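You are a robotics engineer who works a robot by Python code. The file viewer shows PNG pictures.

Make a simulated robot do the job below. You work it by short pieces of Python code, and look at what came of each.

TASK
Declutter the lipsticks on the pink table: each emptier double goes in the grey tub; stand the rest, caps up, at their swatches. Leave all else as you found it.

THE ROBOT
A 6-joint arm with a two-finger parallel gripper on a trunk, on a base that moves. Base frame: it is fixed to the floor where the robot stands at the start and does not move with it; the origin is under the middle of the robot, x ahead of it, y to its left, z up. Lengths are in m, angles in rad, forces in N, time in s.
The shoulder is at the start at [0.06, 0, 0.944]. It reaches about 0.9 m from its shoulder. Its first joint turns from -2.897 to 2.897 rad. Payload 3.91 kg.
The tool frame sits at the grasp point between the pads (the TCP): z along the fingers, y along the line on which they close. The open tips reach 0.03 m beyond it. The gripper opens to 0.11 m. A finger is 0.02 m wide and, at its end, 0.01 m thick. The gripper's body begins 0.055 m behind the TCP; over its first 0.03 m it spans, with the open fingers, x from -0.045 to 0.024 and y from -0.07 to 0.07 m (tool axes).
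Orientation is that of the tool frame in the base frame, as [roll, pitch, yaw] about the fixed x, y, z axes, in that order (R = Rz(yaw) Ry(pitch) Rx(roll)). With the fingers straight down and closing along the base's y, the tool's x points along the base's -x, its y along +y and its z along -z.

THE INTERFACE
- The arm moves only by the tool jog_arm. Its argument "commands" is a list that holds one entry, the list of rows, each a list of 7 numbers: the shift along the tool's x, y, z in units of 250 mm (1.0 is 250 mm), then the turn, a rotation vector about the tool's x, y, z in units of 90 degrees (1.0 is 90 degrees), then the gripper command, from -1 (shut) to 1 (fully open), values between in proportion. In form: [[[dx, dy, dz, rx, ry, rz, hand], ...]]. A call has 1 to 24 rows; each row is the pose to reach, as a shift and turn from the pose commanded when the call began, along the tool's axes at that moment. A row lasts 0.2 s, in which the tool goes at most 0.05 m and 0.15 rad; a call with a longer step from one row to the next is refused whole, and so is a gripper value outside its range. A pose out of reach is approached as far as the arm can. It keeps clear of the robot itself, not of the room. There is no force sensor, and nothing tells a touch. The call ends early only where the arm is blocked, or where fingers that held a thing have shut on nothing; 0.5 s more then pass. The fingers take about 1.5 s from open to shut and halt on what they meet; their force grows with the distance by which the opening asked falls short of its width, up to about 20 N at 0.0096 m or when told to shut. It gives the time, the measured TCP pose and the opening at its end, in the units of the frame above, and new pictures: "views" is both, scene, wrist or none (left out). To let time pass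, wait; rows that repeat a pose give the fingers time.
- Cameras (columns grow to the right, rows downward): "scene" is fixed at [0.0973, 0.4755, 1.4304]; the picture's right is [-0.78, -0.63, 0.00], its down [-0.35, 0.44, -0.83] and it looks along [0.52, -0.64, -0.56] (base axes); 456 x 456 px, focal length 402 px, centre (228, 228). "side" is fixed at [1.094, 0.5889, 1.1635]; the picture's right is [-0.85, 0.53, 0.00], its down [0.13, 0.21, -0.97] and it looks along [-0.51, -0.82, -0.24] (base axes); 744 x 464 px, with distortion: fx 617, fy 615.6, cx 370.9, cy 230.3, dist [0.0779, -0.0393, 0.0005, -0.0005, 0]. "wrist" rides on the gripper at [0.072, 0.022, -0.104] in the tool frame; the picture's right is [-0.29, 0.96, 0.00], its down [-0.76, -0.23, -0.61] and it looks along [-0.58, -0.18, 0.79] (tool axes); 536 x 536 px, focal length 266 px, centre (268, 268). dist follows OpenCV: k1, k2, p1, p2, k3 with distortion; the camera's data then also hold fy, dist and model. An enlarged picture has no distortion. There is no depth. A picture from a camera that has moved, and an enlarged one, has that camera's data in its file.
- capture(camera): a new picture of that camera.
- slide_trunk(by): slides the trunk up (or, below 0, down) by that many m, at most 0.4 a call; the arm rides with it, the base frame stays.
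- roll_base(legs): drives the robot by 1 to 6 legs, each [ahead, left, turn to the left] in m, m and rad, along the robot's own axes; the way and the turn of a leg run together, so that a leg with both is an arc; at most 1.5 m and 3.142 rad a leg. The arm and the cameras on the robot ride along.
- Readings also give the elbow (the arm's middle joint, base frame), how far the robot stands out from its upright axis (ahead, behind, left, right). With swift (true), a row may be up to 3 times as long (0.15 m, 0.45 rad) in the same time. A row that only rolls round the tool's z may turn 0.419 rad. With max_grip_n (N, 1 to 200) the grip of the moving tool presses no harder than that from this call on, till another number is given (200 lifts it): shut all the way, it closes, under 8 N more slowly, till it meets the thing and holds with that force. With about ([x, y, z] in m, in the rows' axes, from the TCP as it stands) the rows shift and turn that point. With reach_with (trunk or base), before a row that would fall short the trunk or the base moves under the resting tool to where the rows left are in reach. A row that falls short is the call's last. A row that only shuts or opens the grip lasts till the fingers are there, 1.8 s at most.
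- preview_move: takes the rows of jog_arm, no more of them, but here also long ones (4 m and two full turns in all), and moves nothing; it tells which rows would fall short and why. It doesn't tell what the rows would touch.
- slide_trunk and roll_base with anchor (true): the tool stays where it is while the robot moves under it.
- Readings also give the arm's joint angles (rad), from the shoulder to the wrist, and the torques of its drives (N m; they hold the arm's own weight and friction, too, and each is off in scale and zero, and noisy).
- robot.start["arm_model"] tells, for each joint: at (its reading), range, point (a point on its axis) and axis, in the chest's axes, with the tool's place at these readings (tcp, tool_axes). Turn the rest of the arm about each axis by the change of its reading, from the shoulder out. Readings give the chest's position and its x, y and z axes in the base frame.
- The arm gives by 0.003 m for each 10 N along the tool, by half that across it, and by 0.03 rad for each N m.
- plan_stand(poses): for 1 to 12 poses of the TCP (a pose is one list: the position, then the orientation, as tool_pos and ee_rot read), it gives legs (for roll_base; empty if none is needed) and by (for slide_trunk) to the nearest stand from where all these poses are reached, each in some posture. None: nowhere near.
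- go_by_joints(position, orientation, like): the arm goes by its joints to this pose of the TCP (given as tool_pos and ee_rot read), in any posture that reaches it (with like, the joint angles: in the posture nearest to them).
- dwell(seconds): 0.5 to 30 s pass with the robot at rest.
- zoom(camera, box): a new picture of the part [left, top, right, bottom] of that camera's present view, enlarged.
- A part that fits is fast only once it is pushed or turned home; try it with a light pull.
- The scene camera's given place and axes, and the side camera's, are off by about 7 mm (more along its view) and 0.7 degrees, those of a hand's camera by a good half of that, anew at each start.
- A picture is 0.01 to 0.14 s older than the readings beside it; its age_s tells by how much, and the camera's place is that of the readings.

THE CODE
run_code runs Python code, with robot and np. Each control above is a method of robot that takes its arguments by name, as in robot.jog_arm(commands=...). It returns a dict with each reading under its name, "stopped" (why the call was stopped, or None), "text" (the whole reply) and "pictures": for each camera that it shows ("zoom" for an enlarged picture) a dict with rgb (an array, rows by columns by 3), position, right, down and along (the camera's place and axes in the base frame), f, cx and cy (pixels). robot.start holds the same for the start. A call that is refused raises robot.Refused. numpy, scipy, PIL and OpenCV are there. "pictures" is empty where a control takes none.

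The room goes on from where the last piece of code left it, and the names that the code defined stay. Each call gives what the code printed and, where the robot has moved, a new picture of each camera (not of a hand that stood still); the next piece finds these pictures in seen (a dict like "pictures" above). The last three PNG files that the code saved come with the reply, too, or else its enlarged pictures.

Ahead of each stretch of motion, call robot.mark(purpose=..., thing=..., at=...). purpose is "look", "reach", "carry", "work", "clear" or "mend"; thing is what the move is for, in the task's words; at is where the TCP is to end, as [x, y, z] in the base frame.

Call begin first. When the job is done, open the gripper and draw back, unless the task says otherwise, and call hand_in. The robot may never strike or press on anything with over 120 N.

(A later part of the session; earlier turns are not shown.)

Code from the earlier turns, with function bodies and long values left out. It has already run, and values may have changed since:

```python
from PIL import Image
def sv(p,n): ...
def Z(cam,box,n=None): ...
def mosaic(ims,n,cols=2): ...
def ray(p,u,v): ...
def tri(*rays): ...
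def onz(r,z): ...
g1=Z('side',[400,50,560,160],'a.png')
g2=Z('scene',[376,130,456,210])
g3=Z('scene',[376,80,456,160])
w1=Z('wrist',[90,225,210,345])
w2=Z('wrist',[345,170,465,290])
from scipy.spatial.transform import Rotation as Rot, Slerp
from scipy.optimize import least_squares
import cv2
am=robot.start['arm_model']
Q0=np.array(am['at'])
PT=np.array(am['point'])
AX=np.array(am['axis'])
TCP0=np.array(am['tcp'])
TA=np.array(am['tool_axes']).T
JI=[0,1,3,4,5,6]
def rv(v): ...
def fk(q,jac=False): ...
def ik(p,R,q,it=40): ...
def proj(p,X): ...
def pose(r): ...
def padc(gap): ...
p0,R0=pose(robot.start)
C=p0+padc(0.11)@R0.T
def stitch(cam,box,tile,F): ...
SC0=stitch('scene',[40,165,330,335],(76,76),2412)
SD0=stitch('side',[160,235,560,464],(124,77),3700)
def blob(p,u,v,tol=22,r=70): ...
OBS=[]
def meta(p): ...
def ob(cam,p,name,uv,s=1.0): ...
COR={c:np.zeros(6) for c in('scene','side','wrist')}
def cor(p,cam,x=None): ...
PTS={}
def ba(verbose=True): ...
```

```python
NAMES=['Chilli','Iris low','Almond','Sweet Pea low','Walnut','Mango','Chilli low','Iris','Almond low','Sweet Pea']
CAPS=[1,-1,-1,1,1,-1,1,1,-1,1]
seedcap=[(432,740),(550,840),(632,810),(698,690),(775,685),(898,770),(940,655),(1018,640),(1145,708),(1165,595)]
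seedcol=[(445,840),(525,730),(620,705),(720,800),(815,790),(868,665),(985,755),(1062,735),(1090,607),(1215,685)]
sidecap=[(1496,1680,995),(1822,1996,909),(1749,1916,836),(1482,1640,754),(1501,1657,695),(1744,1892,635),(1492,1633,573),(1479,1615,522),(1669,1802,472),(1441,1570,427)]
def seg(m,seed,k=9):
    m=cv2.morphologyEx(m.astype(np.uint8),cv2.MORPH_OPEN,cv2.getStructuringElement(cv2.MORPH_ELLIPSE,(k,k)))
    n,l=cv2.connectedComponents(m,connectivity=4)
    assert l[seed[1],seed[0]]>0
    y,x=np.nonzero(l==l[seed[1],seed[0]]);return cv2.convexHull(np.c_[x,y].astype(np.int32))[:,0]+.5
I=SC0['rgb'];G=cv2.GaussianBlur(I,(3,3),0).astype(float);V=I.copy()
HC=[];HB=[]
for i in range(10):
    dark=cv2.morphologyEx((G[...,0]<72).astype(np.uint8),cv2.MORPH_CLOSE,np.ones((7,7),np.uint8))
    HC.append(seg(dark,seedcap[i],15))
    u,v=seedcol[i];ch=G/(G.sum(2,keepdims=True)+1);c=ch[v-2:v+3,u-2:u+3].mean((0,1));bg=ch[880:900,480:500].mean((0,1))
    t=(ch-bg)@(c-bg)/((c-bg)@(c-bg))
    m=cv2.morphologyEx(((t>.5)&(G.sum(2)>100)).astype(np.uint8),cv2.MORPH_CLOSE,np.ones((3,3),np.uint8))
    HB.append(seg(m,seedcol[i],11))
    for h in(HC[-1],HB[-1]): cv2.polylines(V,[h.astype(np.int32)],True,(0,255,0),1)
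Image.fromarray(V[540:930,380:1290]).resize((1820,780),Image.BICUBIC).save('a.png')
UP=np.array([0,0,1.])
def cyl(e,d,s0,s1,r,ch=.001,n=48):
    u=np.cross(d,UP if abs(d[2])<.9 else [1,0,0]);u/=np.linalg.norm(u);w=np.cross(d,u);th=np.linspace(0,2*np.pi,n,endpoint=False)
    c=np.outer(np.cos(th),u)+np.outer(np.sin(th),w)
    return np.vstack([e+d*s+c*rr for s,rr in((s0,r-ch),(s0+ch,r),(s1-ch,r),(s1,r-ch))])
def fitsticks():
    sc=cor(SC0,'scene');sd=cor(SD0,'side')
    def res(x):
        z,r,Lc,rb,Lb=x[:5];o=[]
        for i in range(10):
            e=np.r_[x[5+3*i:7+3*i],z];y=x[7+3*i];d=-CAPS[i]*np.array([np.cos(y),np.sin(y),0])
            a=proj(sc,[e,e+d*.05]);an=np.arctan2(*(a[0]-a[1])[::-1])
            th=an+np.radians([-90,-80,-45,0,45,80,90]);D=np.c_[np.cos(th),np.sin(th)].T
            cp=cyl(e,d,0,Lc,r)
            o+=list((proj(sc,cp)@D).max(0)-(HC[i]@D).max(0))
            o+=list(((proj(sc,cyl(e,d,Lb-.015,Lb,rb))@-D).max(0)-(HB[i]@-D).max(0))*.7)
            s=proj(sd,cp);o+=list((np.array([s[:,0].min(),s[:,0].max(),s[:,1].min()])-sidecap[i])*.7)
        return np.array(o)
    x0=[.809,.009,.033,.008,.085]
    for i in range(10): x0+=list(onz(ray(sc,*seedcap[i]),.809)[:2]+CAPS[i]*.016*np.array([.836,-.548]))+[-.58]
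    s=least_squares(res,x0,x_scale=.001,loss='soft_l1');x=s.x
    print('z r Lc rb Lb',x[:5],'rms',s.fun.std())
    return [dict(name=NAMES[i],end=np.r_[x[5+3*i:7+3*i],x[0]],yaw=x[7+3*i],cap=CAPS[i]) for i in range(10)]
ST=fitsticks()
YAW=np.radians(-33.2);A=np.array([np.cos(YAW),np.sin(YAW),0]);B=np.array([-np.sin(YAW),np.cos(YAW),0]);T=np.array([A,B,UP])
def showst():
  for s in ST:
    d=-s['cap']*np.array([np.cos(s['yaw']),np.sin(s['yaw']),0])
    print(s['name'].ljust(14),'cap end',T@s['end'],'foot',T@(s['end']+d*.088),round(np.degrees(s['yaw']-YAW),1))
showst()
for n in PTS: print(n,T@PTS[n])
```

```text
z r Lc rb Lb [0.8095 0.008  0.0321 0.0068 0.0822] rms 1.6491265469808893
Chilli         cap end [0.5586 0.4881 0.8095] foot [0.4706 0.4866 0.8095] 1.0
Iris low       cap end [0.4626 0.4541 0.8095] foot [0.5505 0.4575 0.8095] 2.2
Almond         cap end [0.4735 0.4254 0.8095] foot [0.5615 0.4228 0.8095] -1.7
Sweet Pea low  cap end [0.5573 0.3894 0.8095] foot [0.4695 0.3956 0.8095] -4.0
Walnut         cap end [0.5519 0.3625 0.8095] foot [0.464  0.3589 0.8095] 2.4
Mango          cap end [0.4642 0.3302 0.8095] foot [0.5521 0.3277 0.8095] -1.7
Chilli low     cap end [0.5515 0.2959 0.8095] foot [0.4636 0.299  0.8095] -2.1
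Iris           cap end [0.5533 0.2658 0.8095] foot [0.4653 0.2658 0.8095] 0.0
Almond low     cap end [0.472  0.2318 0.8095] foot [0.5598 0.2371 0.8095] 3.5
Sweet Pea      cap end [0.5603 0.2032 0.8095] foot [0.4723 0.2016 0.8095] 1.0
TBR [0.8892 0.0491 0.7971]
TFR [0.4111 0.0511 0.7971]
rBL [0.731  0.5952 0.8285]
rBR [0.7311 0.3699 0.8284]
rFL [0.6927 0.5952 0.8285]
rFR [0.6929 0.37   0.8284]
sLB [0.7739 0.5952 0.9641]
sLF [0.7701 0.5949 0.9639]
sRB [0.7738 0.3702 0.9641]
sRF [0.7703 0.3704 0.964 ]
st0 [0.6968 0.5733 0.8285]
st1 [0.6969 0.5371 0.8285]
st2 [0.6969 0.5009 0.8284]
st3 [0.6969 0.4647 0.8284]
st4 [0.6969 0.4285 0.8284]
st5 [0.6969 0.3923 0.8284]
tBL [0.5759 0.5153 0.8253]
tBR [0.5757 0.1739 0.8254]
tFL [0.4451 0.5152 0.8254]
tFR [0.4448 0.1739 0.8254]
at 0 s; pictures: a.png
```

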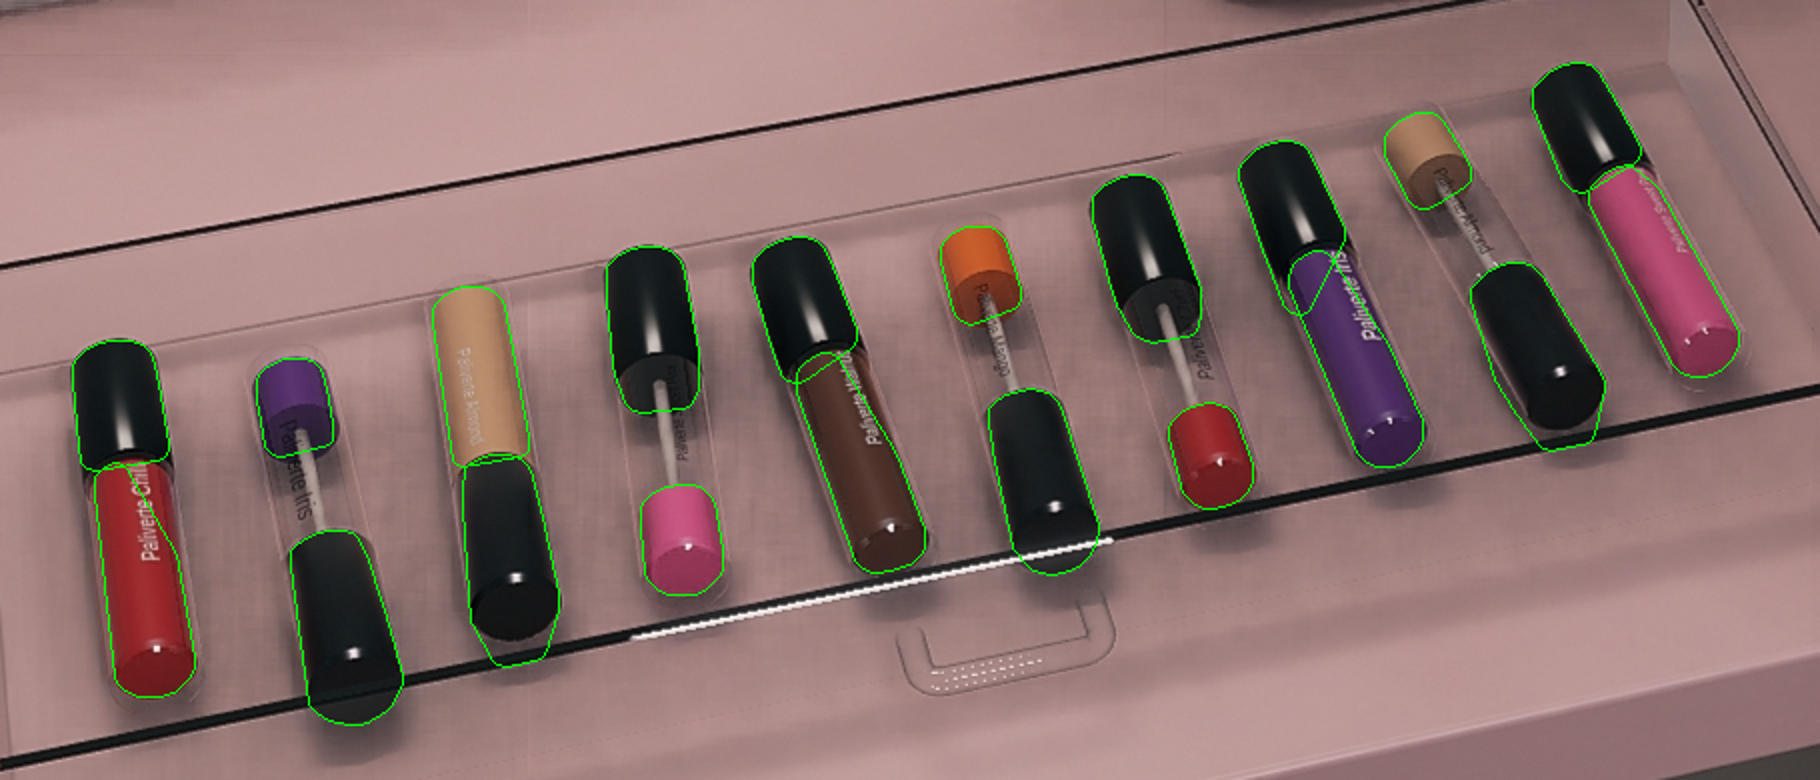

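```python
for i in (2,8): HC[i]=seg(G[...,0]<72,seedcap[i],15)
ST=fitsticks();showst()
sc=cor(SC0,'scene');sd=cor(SD0,'side')
zr=PTS['st0'][2]
for uv in [(511,1168),(648,1168),(618,1246),(483,1244),(696,686),(796,687),(780,732),(679,731)]: print('hole outer',T@onz(ray(sd,*uv),zr))
for uv in [(527,1181),(636,1182)]: print('hole inner',T@onz(ray(sd,*uv),zr-.002))
for n,a,b in [('FL',(985,435),(1195,376)),('FR',(1322,372),(1210,189)),('BR',(1185,172),(530,183))]: print('tub',n,T@tri(ray(sc,*a),ray(sd,*b))[0])
print('tub BL',T@onz(ray(sc,883,214),.849))
def ori(tilt,yaw=0,flip=False):
    # tilt>0: fingers lean toward the wall; yaw relative to the table
    y=YAW+yaw;a=np.array([np.cos(y),np.sin(y),0]);b=np.cross(UP,a)
    t=np.radians(tilt);z=a*np.sin(t)-UP*np.cos(t);yy=-b if flip else b
    return np.array([np.cross(yy,z),yy,z]).T
def W(a,b,z): return T.T@np.array([a,b,z])
keys=[]
for b in(.455,.235):keys.append((W(.51,b,.835),ori(0)))
for b in(.14,.22):keys.append((W(.70,b,.835),ori(0)));keys.append((W(.70,b,.91),ori(0)))
for b,h in((.488,.465),(.362,.392),(.266,.428),(.203,.537)):
    for s in np.linspace(0,1,7):
        R=ori(-30+90*s);keys.append((W(.54+.17*s,b+(h-b)*s,.81 if s==0 else .92)-R[:,2]*.03,R))
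    keys.append((W(.71,h,.87)-R[:,2]*.03,R))
for b,h in((.425,.573),(.33,.50)):
    for s in np.linspace(0,1,4):
        R=ori(35+20*s);keys.append((W(.485+.225*s,b+(h-b)*s,.81 if s==0 else .92)-R[:,2]*.03,R))
def evalstand(a,b,z,hd=0):
    c=W(a,b,z);Rc=rv([0,0,hd]);q=np.array([0,.8,0,.6,0,1.5,0.]);qs=[];em=0
    for p,R in keys:
        q,e=ik(Rc.T@(p-c),Rc.T@R,q);qs.append(q);em=max(em,e)
    qs=np.array(qs);return em,qs.min(0),qs.max(0)
for a in(.04,.08):
  for b in(.08,.14,.2):
    for z in(.80,.87,.944):
        e,lo,hi=evalstand(a,b,z);print(a,b,z,'err %.3f'%e,lo[[1,3,4,5]].round(2),hi[[1,3,4,5]].round(2))
```

```text
z r Lc rb Lb [0.8097 0.0079 0.032  0.0068 0.0822] rms 0.7908157108263253
Chilli         cap end [0.5586 0.4882 0.8097] foot [0.4706 0.4866 0.8097] 1.0
Iris low       cap end [0.4625 0.4541 0.8097] foot [0.5504 0.4575 0.8097] 2.2
Almond         cap end [0.4739 0.4253 0.8097] foot [0.5618 0.4228 0.8097] -1.7
Sweet Pea low  cap end [0.5572 0.3894 0.8097] foot [0.4694 0.3956 0.8097] -4.0
Walnut         cap end [0.5519 0.3626 0.8097] foot [0.464  0.3589 0.8097] 2.4
Mango          cap end [0.4641 0.3302 0.8097] foot [0.5521 0.3277 0.8097] -1.7
Chilli low     cap end [0.5515 0.2959 0.8097] foot [0.4635 0.2991 0.8097] -2.0
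Iris           cap end [0.5533 0.2658 0.8097] foot [0.4653 0.2658 0.8097] -0.0
Almond low     cap end [0.4725 0.2314 0.8097] foot [0.5603 0.2371 0.8097] 3.7
Sweet Pea      cap end [0.5603 0.2032 0.8097] foot [0.4723 0.2017 0.8097] 1.0
hole outer [0.7227 0.5625 0.8285]
hole outer [0.7005 0.5621 0.8285]
hole outer [0.7013 0.5839 0.8285]
hole outer [0.7225 0.5838 0.8285]
hole outer [0.7226 0.3818 0.8285]
hole outer [0.7015 0.3819 0.8285]
hole outer [0.7018 0.403  0.8285]
hole outer [0.7225 0.403  0.8285]
hole inner [0.7201 0.5631 0.8265]
hole inner [0.7023 0.563  0.8265]
tub FL [0.6222 0.2602 0.8532]
tub FR [0.6237 0.1128 0.8544]
tub BR [0.8132 0.1105 0.8525]
tub BL [0.8195 0.259  0.849 ]
0.04 0.08 0.8 err 0.048 [ 0.2  -0.1  -1.06  0.59] [1.32 1.78 0.38 2.34]
0.04 0.08 0.87 err 0.012 [ 0.49 -2.23 -0.7   1.15] [2.24 1.51 0.64 2.99]
0.04 0.08 0.944 err 0.000 [ 0.46  0.27 -1.62  0.43] [1.33 1.95 0.3  1.95]
0.04 0.14 0.8 err 0.016 [ 0.38 -2.22 -0.79  1.33] [2.03 1.44 0.81 3.09]
0.04 0.14 0.87 err 0.000 [ 0.24  0.32 -1.43  0.42] [1.12 1.99 0.27 2.05]
0.04 0.14 0.944 err 0.000 [ 0.38  0.57 -1.83  0.32] [1.18 2.06 0.25 1.83]
0.04 0.2 0.8 err 0.000 [ 0.03  0.16 -1.07  0.36] [1.02 1.95 0.24 2.21]
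0.04 0.2 0.87 err 0.000 [ 0.17  0.5  -1.58  0.31] [1.01 2.07 0.22 1.95]
0.04 0.2 0.944 err 0.000 [ 0.31  0.68 -2.09  0.21] [1.09 2.14 0.21 1.76]
0.08 0.08 0.8 err 0.016 [ 0.31 -2.21 -1.01  1.31] [2.03 1.52 2.13 3.04]
0.08 0.08 0.87 err 0.000 [ 0.25  0.33 -1.4   0.55] [1.11 1.97 0.32 2.03]
0.08 0.08 0.944 err 0.000 [ 0.4   0.57 -1.7   0.46] [1.18 2.04 0.3  1.8 ]
0.08 0.14 0.8 err 0.000 [ 0.01  0.3  -1.16  0.49] [0.95 1.97 0.29 2.16]
0.08 0.14 0.87 err 0.000 [ 0.15  0.61 -1.53  0.45] [0.99 2.09 0.27 1.91]
0.08 0.14 0.944 err 0.000 [ 0.3   0.79 -1.91  0.35] [1.07 2.16 0.26 1.71]
0.08 0.2 0.8 err 0.000 [-0.07  0.55 -1.17  0.38] [0.85 2.05 0.24 2.07]
0.08 0.2 0.87 err 0.000 [ 0.07  0.76 -1.7   0.35] [0.9  2.17 0.23 1.85]
0.08 0.2 0.944 err 0.000 [ 0.22  0.91 -2.17  0.23] [0.99 2.25 0.22 1.66]
at 0 s; pictures: none, as the robot has not moved
```

```python
LOG=[];CMD={}
def setcmd(r,g=None):
    p,R=pose(r);CMD.update(p=p,R=R,g=r['finger_gap'] if g is None else g)
def ang(R1,R2): return np.linalg.norm(Rot.from_matrix(R1.T@R2).as_rotvec())
def mix(a,b,t): return (a[0]+(b[0]-a[0])*t,a[1]@rv(Rot.from_matrix(a[1].T@b[1]).as_rotvec()*t),a[2]+(b[2]-a[2])*t)
def plan(wps,v=.042,w=.135,blend=.5,acc=.3,endv=.15):
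    P=[(CMD['p'],CMD['R'],CMD['g'])]+[(np.array(x[0],float),x[1],x[2]) for x in wps]
    bl=[None]+[(x[3] if len(x)>3 else (blend,blend)) for x in wps]
    D=[];cur=P[0]
    for i in range(1,len(P)):
        if i<len(P)-1:
            a=mix(P[i],P[i-1],bl[i][0]);b=mix(P[i],P[i+1],bl[i][1])
            D+=[mix(cur,a,t) for t in np.linspace(0,1,12)[:-1]]
            D+=[mix(mix(a,P[i],t),mix(P[i],b,t),t) for t in np.linspace(0,1,25)[:-1]];cur=b
        else: D+=[mix(cur,P[i],t) for t in np.linspace(0,1,12)]
    s=np.r_[0,np.cumsum([max(np.linalg.norm(b[0]-a[0])/v,ang(a[1],b[1])/w,1e-9) for a,b in zip(D,D[1:])])]
    for n in range(1,200):
        k=np.arange(n);st=np.minimum(1,np.minimum(acc*(k+1),endv+acc*(n-1-k)))
        if st.sum()>=s[-1]:break
    out=[]
    for x in np.cumsum(st)/st.sum()*s[-1]:
        j=min(np.searchsorted(s,x),len(s)-1);j=max(j,1);out.append(mix(D[j-1],D[j],min(1,(x-s[j-1])/(s[j]-s[j-1]))))
    return out
def rows(path):
    p,R=CMD['p'],CMD['R']
    return [[float(v) for v in np.r_[R.T@(q-p)/.25,Rot.from_matrix(R.T@Q).as_rotvec()/(np.pi/2),np.clip(2*g/.11-1,-1,1)]] for q,Q,g in path]
def run(path,**kw):
    global LAST
    while path:
        part,path=path[:24],path[24:]
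        r=robot.jog_arm(commands=[rows(part)],**kw);LAST=r
        CMD.update(p=part[-1][0],R=part[-1][1],g=part[-1][2])
        p,R=pose(r);e=T@(p-CMD['p']);er=T@Rot.from_matrix(R@CMD['R'].T).as_rotvec()
        LOG.append((dict(CMD),{k:v for k,v in r.items() if k!='pictures'}))
        print('rows',len(part),'t',r['t'],'abz',T@p,'err mm',(e*1e3).round(1),'mrad',(er*1e3).round(0),'gap',r['finger_gap'],'stopped',r['stopped'],'q',r['joint angles'],'chest',r['chest position'][2])
        if r['stopped'] or np.linalg.norm(e)>.006: print(r['text']);raise RuntimeError('move ended off')
    return r
def mark(pu,th,at): robot.mark(purpose=pu,thing=th,at=[float(x) for x in at])
def stick(i,s):
    k=ST[i];return k['end']-k['cap']*s*np.array([np.cos(k['yaw']),np.sin(k['yaw']),0])
GO=.0225
g=stick(8,.042)+UP*(.03-.005)
mark('reach','emptier Almond lipstick',g)
c=W(.08,.14,0)
r=robot.roll_base(legs=[[float(c[0]),float(c[1]),0.0]]);print(r['text']);setcmd(r,.11)
print(meta(r['pictures']['scene']))
```

```text
t: 1.7
tool_pos: [0.4225, -0.2954, 1.0491]
ee_rot: [-3.141, -0.001, -3.141]
finger_gap: 0.1099
joint angles: [1.035, 0.342, 0.0, 1.269, 0.0, 1.531, -1.033]
joint torques: [-1.35, -13.0, 0.38, -5.59, -0.05, -0.15, 0.06]
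elbow: [0.2526, -0.0068, 1.2977]
trunk travel left (down, up): [-0.384, 0.206]
robot x, y, heading: [0.1389, 0.0723, 0.001]
stands out: [0.332, 0.296, 0.296, 0.439]
chest position: [0.1444, 0.0726, 0.9435]
chest axes: [[1.0, 0.0, -0.0002], [0.0, 1.0, 0.0003], [0.0002, -0.0003, 1.0]]
{'position': array([0.0973, 0.4755, 1.4304]), 'right': array([-0.7769, -0.6296,  0.    ]), 'down': array([-0.3526,  0.4351, -0.8285]), 'along': array([ 0.5216, -0.6437, -0.5601]), 'f': 402.1, 'cx': 228.0, 'cy': 228.0, 'age_s': 0.028}
at 2 s; pictures: scene, wrist, side
```

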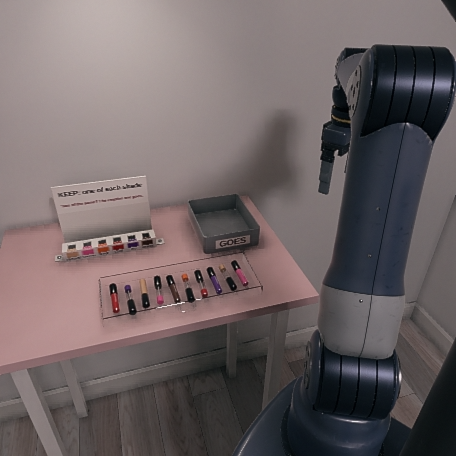

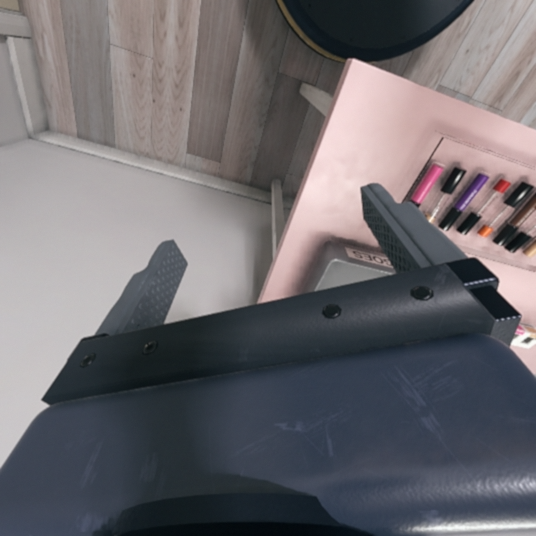

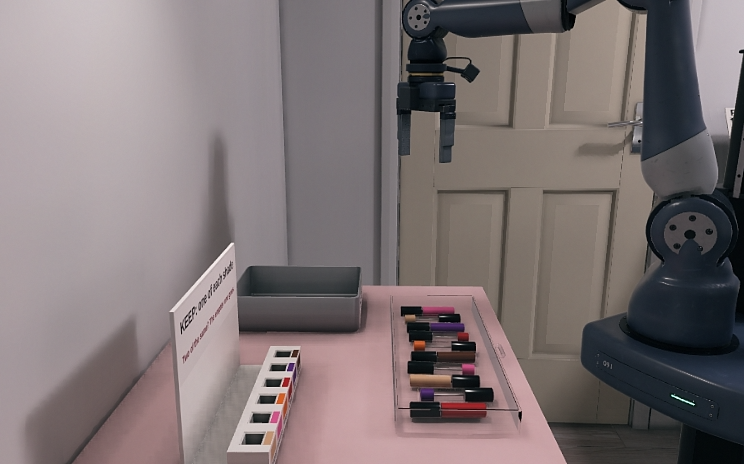

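```python
def around(cam,X,k=6):
    b=robot.capture(camera=cam)['pictures'][cam];h,w=b['rgb'].shape[:2]
    u,v=proj(cor(b,cam),X)[0];bw,bh=w/k,h/k
    x=int(np.clip(u-bw/2,0,w-bw-1));y=int(np.clip(v-bh/2,0,h-bh-1))
    z=Z(cam,[x,y,x+int(round(bw)),y+int(round(bh))]);z['cam']=cam;return z
def over(z,pts=(),hulls=(),polys=()):
    V=np.array(z['rgb'],np.uint8).copy();c=cor(z,z['cam'])
    for X in pts:
        u,v=proj(c,X)[0]-.5;cv2.circle(V,(int(u*16),int(v*16)),20,(0,255,0),-1,cv2.LINE_AA,4)
    for X in hulls: cv2.polylines(V,[cv2.convexHull(((proj(c,X)-.5)*16).astype(np.int32))],True,(0,255,255),1,cv2.LINE_AA,4)
    for X in polys: cv2.polylines(V,[((proj(c,X)-.5)*16).astype(np.int32)],True,(255,255,0),1,cv2.LINE_AA,4)
    return V
p1,R1=pose(r);C1=p1+padc(.11)@R1.T
h1=around('side',C1.mean(0));h2=around('scene',C1.mean(0));h3=around('wrist',PTS['TFR'],4)
mosaic([over(h1,C1),over(h2,C1),over(h3,[PTS['TFR']])],'a.png',3)
Rg=ori(0,ST[8]['yaw']-YAW)
r=run(plan([(g+UP*.12,Rg,GO,(.8,.8)),(g+UP*.035,Rg,GO)]))
p2,R2=pose(r);C2=p2+padc(r['finger_gap'])@R2.T
k1=around('side',C2.mean(0));k2=around('scene',C2.mean(0));k3=around('wrist',C2.mean(0),3)
caps=[cyl(ST[i]['end'],(stick(i,1)-stick(i,0)),0,.032,.008) for i in range(10)]
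mosaic([over(k1,C2),over(k2,C2),over(k3,C2,caps[7:])],'b.png',3)
for z,c_ in((h1,C1),(h2,C1),(h3,PTS['TFR']),(k1,C2),(k2,C2),(k3,C2)): print(proj(cor(z,z['cam']),c_).round(1).tolist())
```

```text
rows 11 t 4.4 abz [0.5145 0.2349 0.8664] err mm [ 0.1  0.7 -3.3] mrad [1. 0. 0.] gap 0.0226 stopped None q [0.421, 0.44, 0.0, 1.726, 0.002, 0.974, 0.093] chest 0.9435
[[296.2, 213.2], [244.0, 217.5], [518.8, 254.2], [464.3, 259.3]]
[[323.5, 189.3], [274.3, 174.2], [185.6, 295.7], [134.0, 278.0]]
[[270.9, 235.9]]
[[409.2, 221.5], [329.6, 222.7], [423.5, 254.4], [342.0, 255.7]]
[[266.1, 237.2], [246.7, 206.0], [209.9, 250.6], [191.4, 218.9]]
[[195.7, 240.9], [229.9, 325.6], [310.6, 208.9], [337.2, 298.0]]
at 4 s; pictures: scene, wrist, side
```

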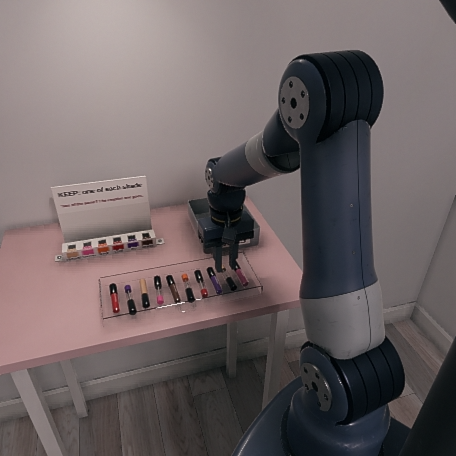

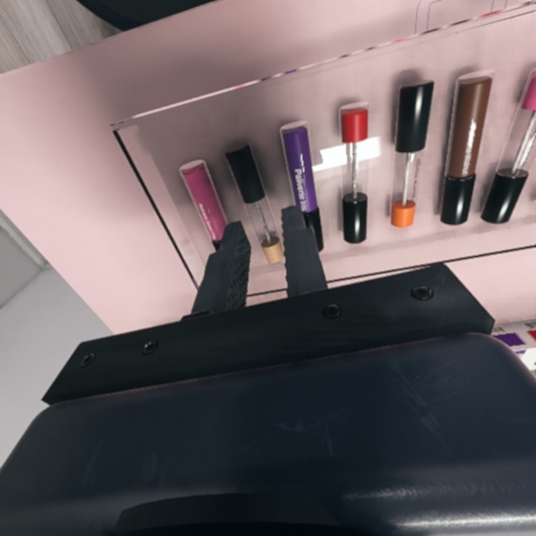

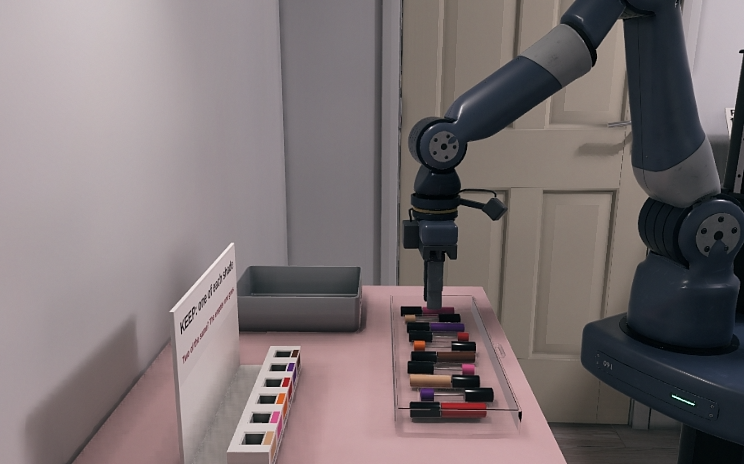

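View /workdir/runs/start0/a.png

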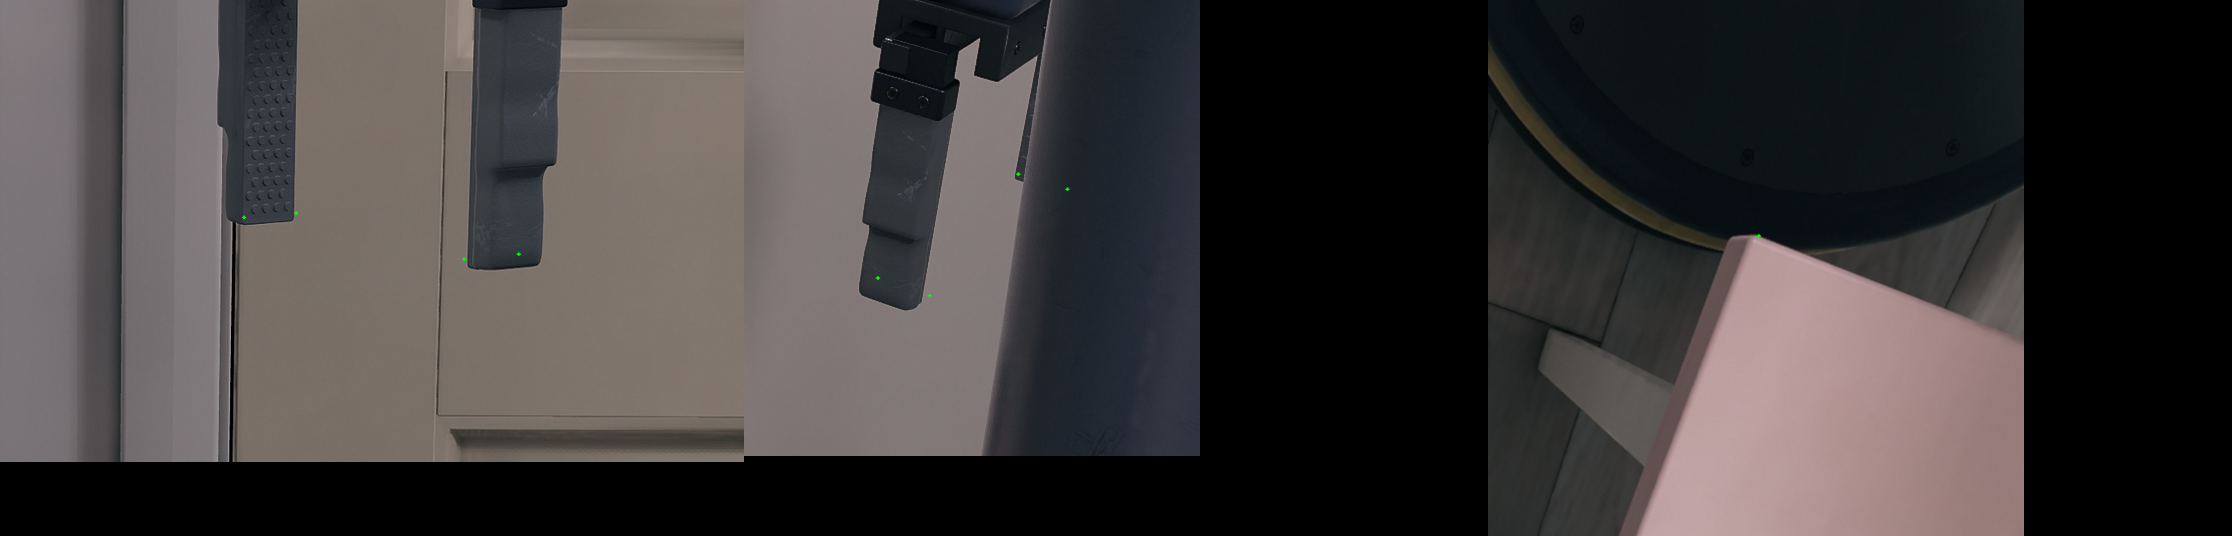

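View /workdir/runs/start0/b.png

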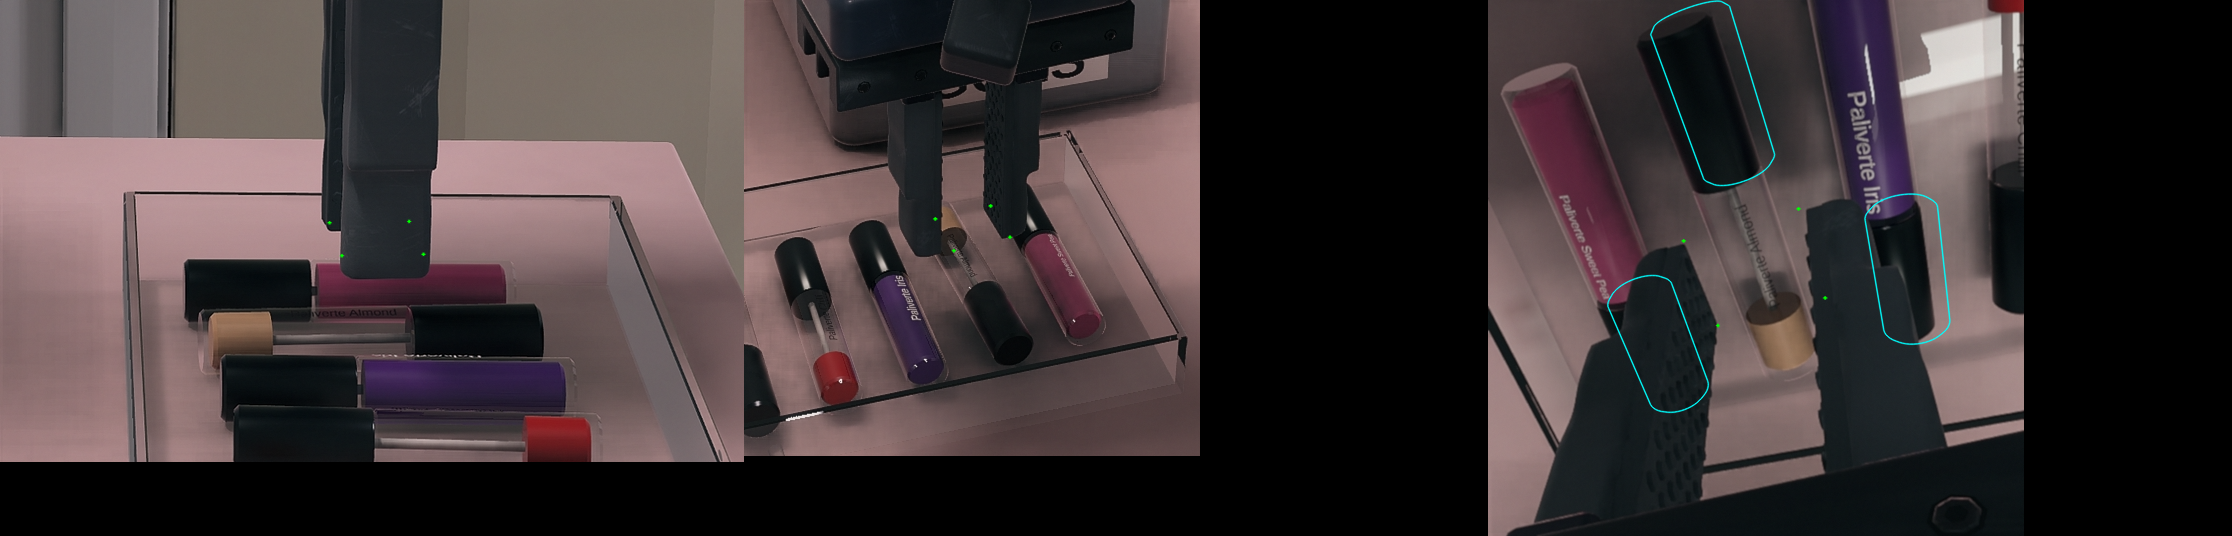

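```python
def br(I,g=.55): return (255*(np.asarray(I)/255.)**g).astype(np.uint8)
def crop(z,x,y,s=100,k=5): return cv2.resize(br(z['rgb'][y:y+s,x:x+s]),None,fx=k,fy=k,interpolation=cv2.INTER_CUBIC)
k4=around('wrist',C2.mean(0),6)
mosaic([crop(g1,160,350),crop(g2,220,240),crop(h1,220,170),crop(h1,450,210),crop(k1,315,190),crop(k2,190,180)],'a.png',3)
W2=stitch('wrist',[90,40,536,300],(134,134),1064)
Image.fromarray(br(W2['rgb'],.7)).save('b.png')
Image.fromarray(br(k4['rgb'])).resize((1072,1072),Image.BICUBIC).save('c.png')
```

```text
at 4 s; pictures: a.png, b.png, c.png
```

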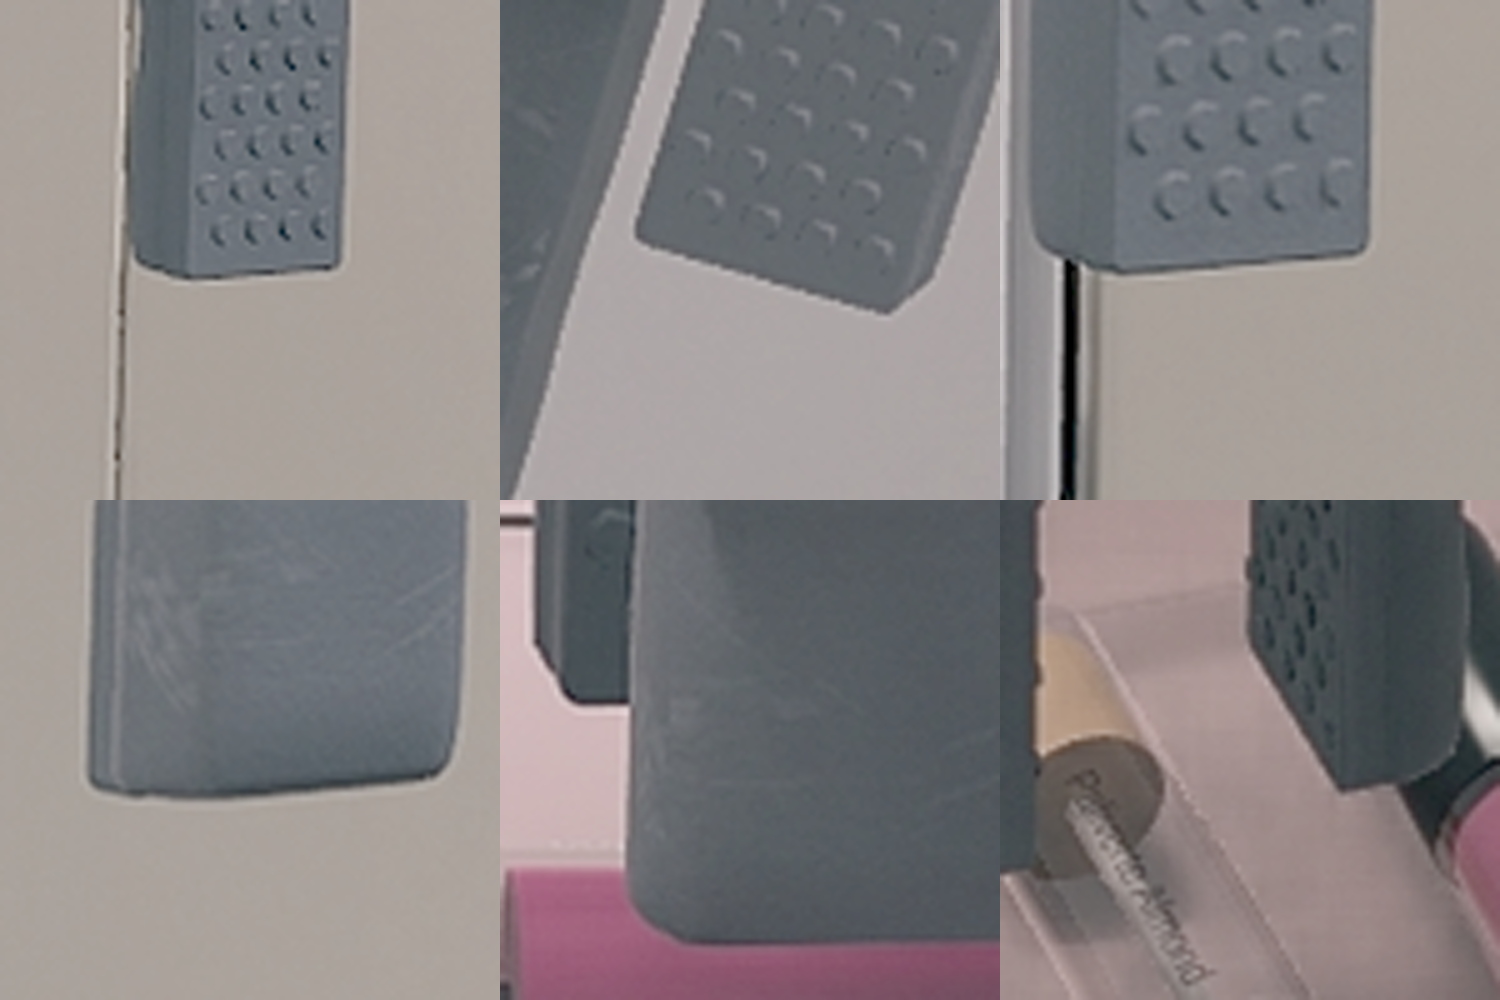

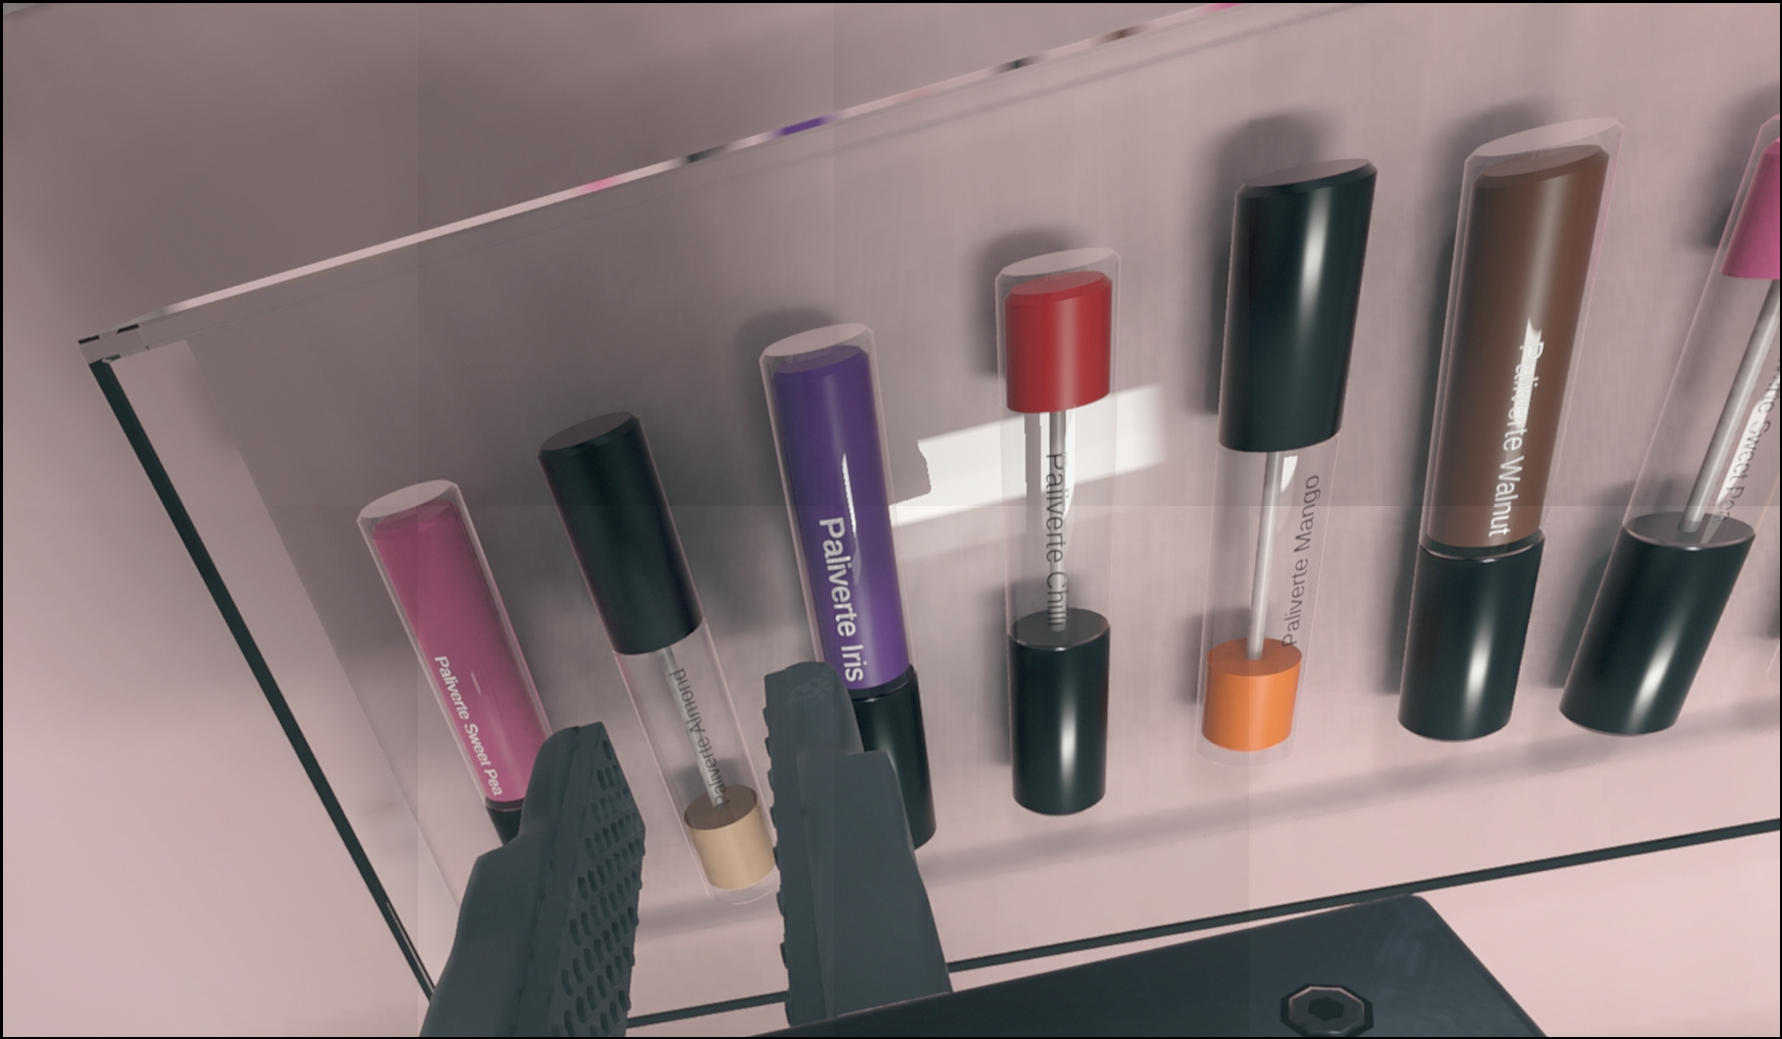

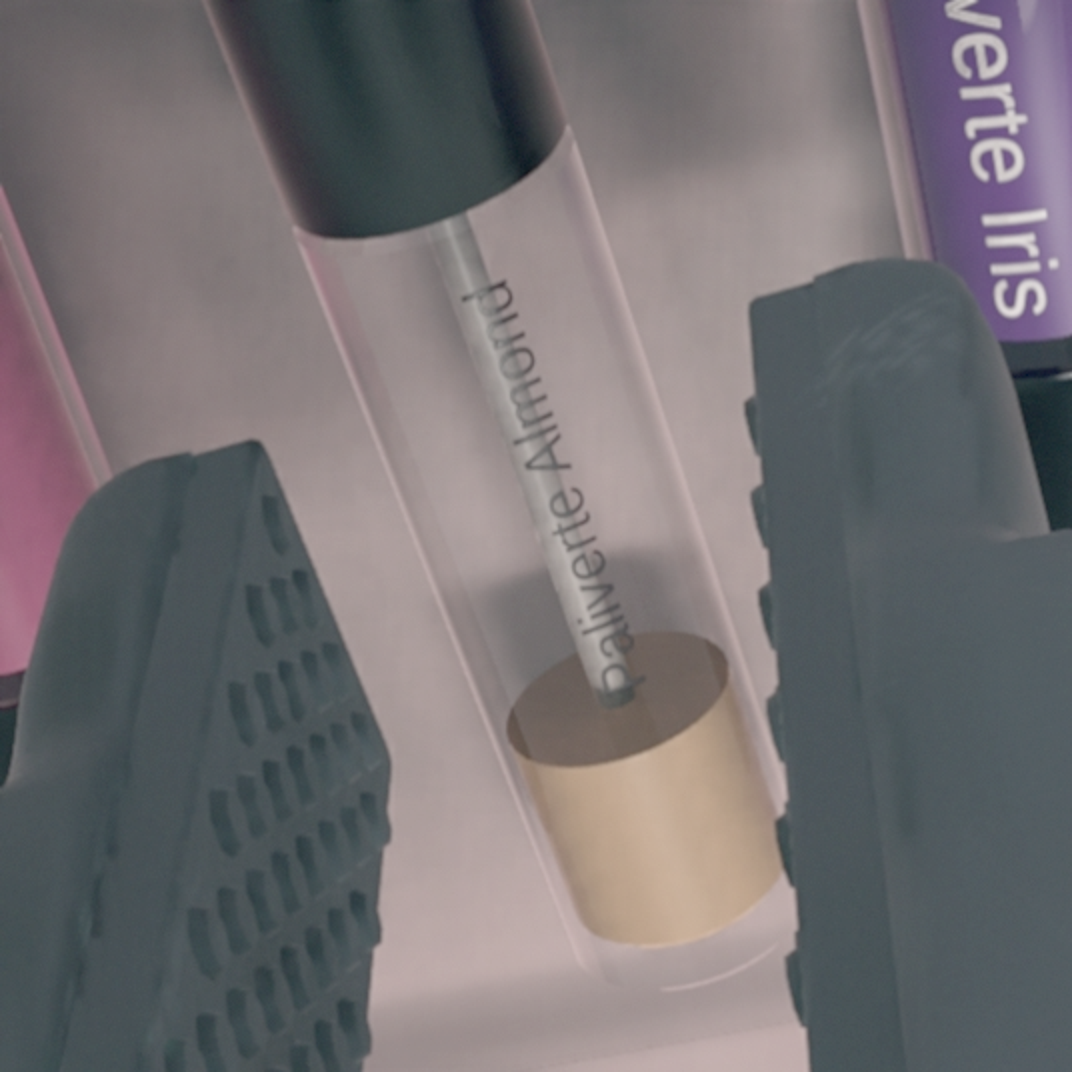

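```python
POSES={0:(p0,R0,.11),1:(p1,R1,.11),2:(p2,R2,.0226)}
O2=[(c,p,None,('pt',n),uv,s) for c,p,n,uv,s in OBS if isinstance(n,str)]
def ob2(cam,p,pid,what,uv,s=1.): O2.append((cam,meta(p),pid,what,np.array(uv,float),s))
for cam,z,pid,L in [('side',g1,0,{0:(228,403.6),1:(197.4,405.6)}),('scene',g2,0,{0:(298,303),1:(246.6,287.8)}),
  ('side',h1,1,{0:(293.6,220.4),1:(242.6,224.6),3:(467.4,267.6)}),('scene',h2,1,{1:(271,179)}),('side',k1,2,{1:(327.4,230.8)}),('scene',k2,2,{0:(258.6,238.6),1:(239.4,207.6)}),
  ('wrist',k4,2,{0:(129,219),1:(196,382.5),2:(374.5,150)}),('wrist',w1,0,{0:(372,63),1:(439,174)}),('wrist',w2,0,{2:(68,75),3:(81,220)})]:
    for k,uv in L.items(): ob2(cam,z,pid,('pad',k),uv,1.5 if cam=='wrist' else 1)
ob2('wrist',h3,1,('pt','TFR'),(268,235),3);ob2('wrist',W2,2,('pt','tFR'),(78,341),2)
for i,s,uv in [(8,0,(590,431)),(5,0,(1305,172)),(9,2,(408,500)),(7,2,(816,341)),(6,2,(1058,262)),(4,2,(1544,138)),(6,1,(1060,626)),(3,1,(1689,529))]: ob2('wrist',W2,2,('stick',i,s),uv,1.5)
PAR={'cam_'+c:COR[c].copy() for c in COR};PAR.update({'pt_'+n:PTS[n].copy() for n in PTS})
PAR['fing']=np.array([.01,.0008]);PAR['dim']=np.array([.8097,.0079,.032,.0068,.0822,.085])
for i,s in enumerate(ST): PAR['s%d'%i]=np.r_[s['end'][:2],s['yaw']]
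def ba2():
    for k in POSES: PAR.setdefault('pose%d'%k,np.zeros(6))
    ks=list(PAR);ix=np.cumsum([0]+[len(PAR[k]) for k in ks])
    def res(x):
        V={k:x[ix[i]:ix[i+1]] for i,k in enumerate(ks)};r=[]
        z,rr,Lc,rb,Lb,L=V['dim']
        def ed(i): s=V['s%d'%i];return np.array([s[0],s[1],z]),-CAPS[i]*np.array([np.cos(s[2]),np.sin(s[2]),0])
        for c,p,pid,w,uv,s in O2:
            if pid is not None: pp,RR,gap=POSES[pid];dp=V['pose%d'%pid];dR=rv(dp[3:])
            if w[0]=='pt':X=V['pt_'+w[1]]
            elif w[0]=='stick': e,d=ed(w[1]);X=e+d*(0,Lc,L)[w[2]]
            else: X=pp+dp[:3]+dR@RR@np.array([(1,-1)[w[1]%2]*V['fing'][0],(-1,1)[w[1]//2]*(gap/2+V['fing'][1]),.03])
            if c=='wrist': X=pp+dR.T@(X-pp-dp[:3])
            r.append((proj(cor(p,c,V['cam_'+c]),X)[0]-uv)/s)
        sc=cor(meta(SC0),'scene',V['cam_scene']);sd=cor(meta(SD0),'side',V['cam_side'])
        for i in range(10):
            e,d=ed(i);a=proj(sc,[e,e+d*.05]);an=np.arctan2(*(a[0]-a[1])[::-1])
            th=an+np.radians([-90,-45,0,45,90]);D=np.c_[np.cos(th),np.sin(th)].T;cp=cyl(e,d,0,Lc,rr)
            r.append((proj(sc,cp)@D).max(0)-(HC[i]@D).max(0))
            r.append(((proj(sc,cyl(e,d,Lb-.015,Lb,rb))@-D).max(0)-(HB[i]@-D).max(0))*.7)
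            s=proj(sd,cp);r.append((np.array([s[:,0].min(),s[:,0].max(),s[:,1].min()])-sidecap[i])*.7)
        for c in COR: r.append(V['cam_'+c]/((.55 if c=='wrist' else 1)*np.array([.006,.006,.012,.01,.01,.01])))
        for k in POSES: r.append(V['pose%d'%k]/.001)
        r.append((V['fing']-[.01,.0008])/.0005)
        X=lambda n:V['pt_'+n]
        for g_ in (['sLF','sLB','sRF','sRB'],['rBL','rFL','rBR','rFR']+['st%d'%i for i in range(6)],['tBL','tFL','tBR','tFR'],['TFR','TBR']):
            zz=np.array([X(n)[2] for n in g_]);r.append((zz-zz.mean())/.0002)
        for i in range(1,5): r.append((X('st%d'%i)-X('st0')-(X('st5')-X('st0'))*i/5)/.0001)
        for k in 'rt':
            r.append((X(k+'BL')-X(k+'FL')-X(k+'BR')+X(k+'FR'))/.0004)
            u=X(k+'BL')-X(k+'BR');r.append([(X(k+'BL')-X(k+'FL'))@u/np.linalg.norm(u)/.0004])
        return np.concatenate(r)
    s=least_squares(res,np.concatenate([PAR[k] for k in ks]),x_scale=.001,loss='soft_l1',f_scale=2,max_nfev=12)
    sd=np.sqrt(np.diag(np.linalg.inv(s.jac.T@s.jac)))
    for i,k in enumerate(ks):
        PAR[k]=s.x[ix[i]:ix[i+1]]
        if k[:3] in('cam','pos','fin','dim') or k in('s8','s0','pt_st0'): print(k,PAR[k],sd[ix[i]:ix[i+1]])
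    for c in COR:COR[c]=PAR['cam_'+c]
    for n in PTS:PTS[n]=PAR['pt_'+n]
    for i,k in enumerate(ST): k['end']=np.r_[PAR['s%d'%i][:2],PAR['dim'][0]];k['yaw']=PAR['s%d'%i][2]
    print('cost',s.cost,len(s.fun)-len(s.x))
    for i,o in enumerate(O2):
        if np.abs(s.fun[2*i:2*i+2]).max()>2: print('res',i,o[0],o[2],o[3],s.fun[2*i:2*i+2]*o[5])
ba2();showst()
for n in('st0','st5','tBL','tFR','TFR'):print(n,T@PTS[n])
print('tcp true',T@(p2+PAR['pose2'][:3]),'cmd',T@CMD['p'])
for rr_ in (robot.start,LAST): print(T@(fk(np.array(rr_['joint angles']))[0]+rr_['chest position']),T@rr_['tool_pos'])
```

```text
cam_scene [-0.0006  0.0002  0.0237  0.0074 -0.0017 -0.015 ] [0.0022 0.0021 0.0024 0.0023 0.0023 0.0011]
cam_side [ 0.0026 -0.0021  0.0017 -0.0024  0.0035 -0.0031] [0.0021 0.0011 0.003  0.0008 0.0018 0.0018]
cam_wrist [ 0.0024  0.0015 -0.0064 -0.0001 -0.0019 -0.0003] [0.0005 0.0005 0.0005 0.0033 0.0028 0.0016]
pt_st0 [0.8934 0.0961 0.8296] [0.0016 0.0013 0.0009]
fing [0.0098 0.0009] [0.0001 0.0001]
dim [0.8111 0.008  0.0317 0.0068 0.0815 0.0838] [0.0008 0.0001 0.0002 0.0001 0.0004 0.0003]
s0 [ 0.7315  0.1004 -0.5594] [0.0012 0.0012 0.0055]
s8 [ 0.5204 -0.0673 -0.5124] [0.0008 0.0008 0.006 ]
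pose0 [-0.0001 -0.0005  0.0006 -0.     -0.     -0.    ] [0.0008 0.0008 0.0007 0.001  0.001  0.001 ]
pose1 [ 0.      0.0001 -0.0012  0.     -0.0002  0.    ] [0.0006 0.0007 0.0007 0.001  0.001  0.001 ]
pose2 [ 0.0002  0.0005  0.0004 -0.      0.0004 -0.0004] [0.0008 0.0008 0.0007 0.001  0.001  0.001 ]
cost 61.72654776567258 208
res 52 wrist 2 ('pad', 2) [-3.1018  0.2344]
res 53 wrist 0 ('pad', 0) [5.1257 0.5426]
res 54 wrist 0 ('pad', 1) [4.793  0.0508]
Chilli         cap end [0.5572 0.4845 0.8111] foot [0.4692 0.4828 0.8111] 1.1
Iris low       cap end [0.4619 0.4504 0.8111] foot [0.5499 0.454  0.8111] 2.4
Almond         cap end [0.473  0.4217 0.8111] foot [0.561  0.4194 0.8111] -1.5
Sweet Pea low  cap end [0.556  0.3863 0.8111] foot [0.4682 0.3922 0.8111] -3.8
Walnut         cap end [0.5506 0.3594 0.8111] foot [0.4627 0.3554 0.8111] 2.6
Mango          cap end [0.4637 0.3268 0.8111] foot [0.5516 0.3247 0.8111] -1.4
Chilli low     cap end [0.5503 0.2931 0.8111] foot [0.4623 0.2958 0.8111] -1.8
Iris           cap end [0.5522 0.2632 0.8111] foot [0.4642 0.2627 0.8111] 0.3
Almond low     cap end [0.4723 0.2286 0.8111] foot [0.5601 0.2345 0.8111] 3.8
Sweet Pea      cap end [0.5593 0.2009 0.8111] foot [0.4713 0.199  0.8111] 1.3
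st0 [0.6949 0.5696 0.8296]
st5 [0.6952 0.3892 0.8295]
tBL [0.5745 0.5116 0.8268]
tFR [0.4445 0.1717 0.8269]
TFR [0.4105 0.0491 0.7992]
tcp true [0.5144 0.2354 0.8668] cmd [0.5144 0.2341 0.8697]
[ 0.4356 -0.1555  1.0492] [ 0.4351 -0.155   1.0473]
[0.5158 0.2349 0.8677] [0.5145 0.2349 0.8664]
at 4 s; pictures: none, as the robot has not moved
```

```python
sc=cor(SC0,'scene');sd=cor(SD0,'side')
for n,a,b in [('FL',(985,435),(1195,376)),('FR',(1322,372),(1210,189)),('BR',(1185,172),(530,183)),('floor',(1170,264),(556,353))]: print('tub',n,T@tri(ray(sc,*a),ray(sd,*b))[0])
CMD['p']=W(.5144,.2353,.8672)
g=stick(8,.042)+UP*.025
mark('reach','emptier Almond lipstick',g)
path=plan([(g+UP*.022,Rg,GO,(.6,.4)),(g,Rg,GO)],v=.015)
r=run(path+[(g,Rg,0.)])
def look(n='a.png',X=None,hulls=(),polys=(),kw=3):
    p,R=CMD['p'],CMD['R'];Cc=p+padc(LAST['finger_gap']+.0015)@R.T
    X=Cc.mean(0) if X is None else X
    zs=[around('side',X),around('scene',X),around('wrist',X,kw)]
    ims=[over(z,Cc,hulls,polys) for z in zs]
    Image.fromarray(np.hstack([np.pad(br(i,.75),((0,536-i.shape[0]),(0,0),(0,0))) for i in ims])).save(n);return zs
zz=look()
```

```text
tub FL [0.621  0.2576 0.8545]
tub FR [0.6227 0.1108 0.8556]
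tub BR [0.8115 0.1088 0.8534]
tub floor [0.8045 0.1176 0.8068]
rows 6 t 6.3 abz [0.5147 0.2302 0.8376] err mm [ 0.5 -1.3  1.5] mrad [1. 0. 0.] gap 0.015 stopped None q [0.433, 0.496, 0.0, 1.759, 0.002, 0.885, 0.079] chest 0.9435
at 6 s; pictures: scene, wrist, side, a.png
```

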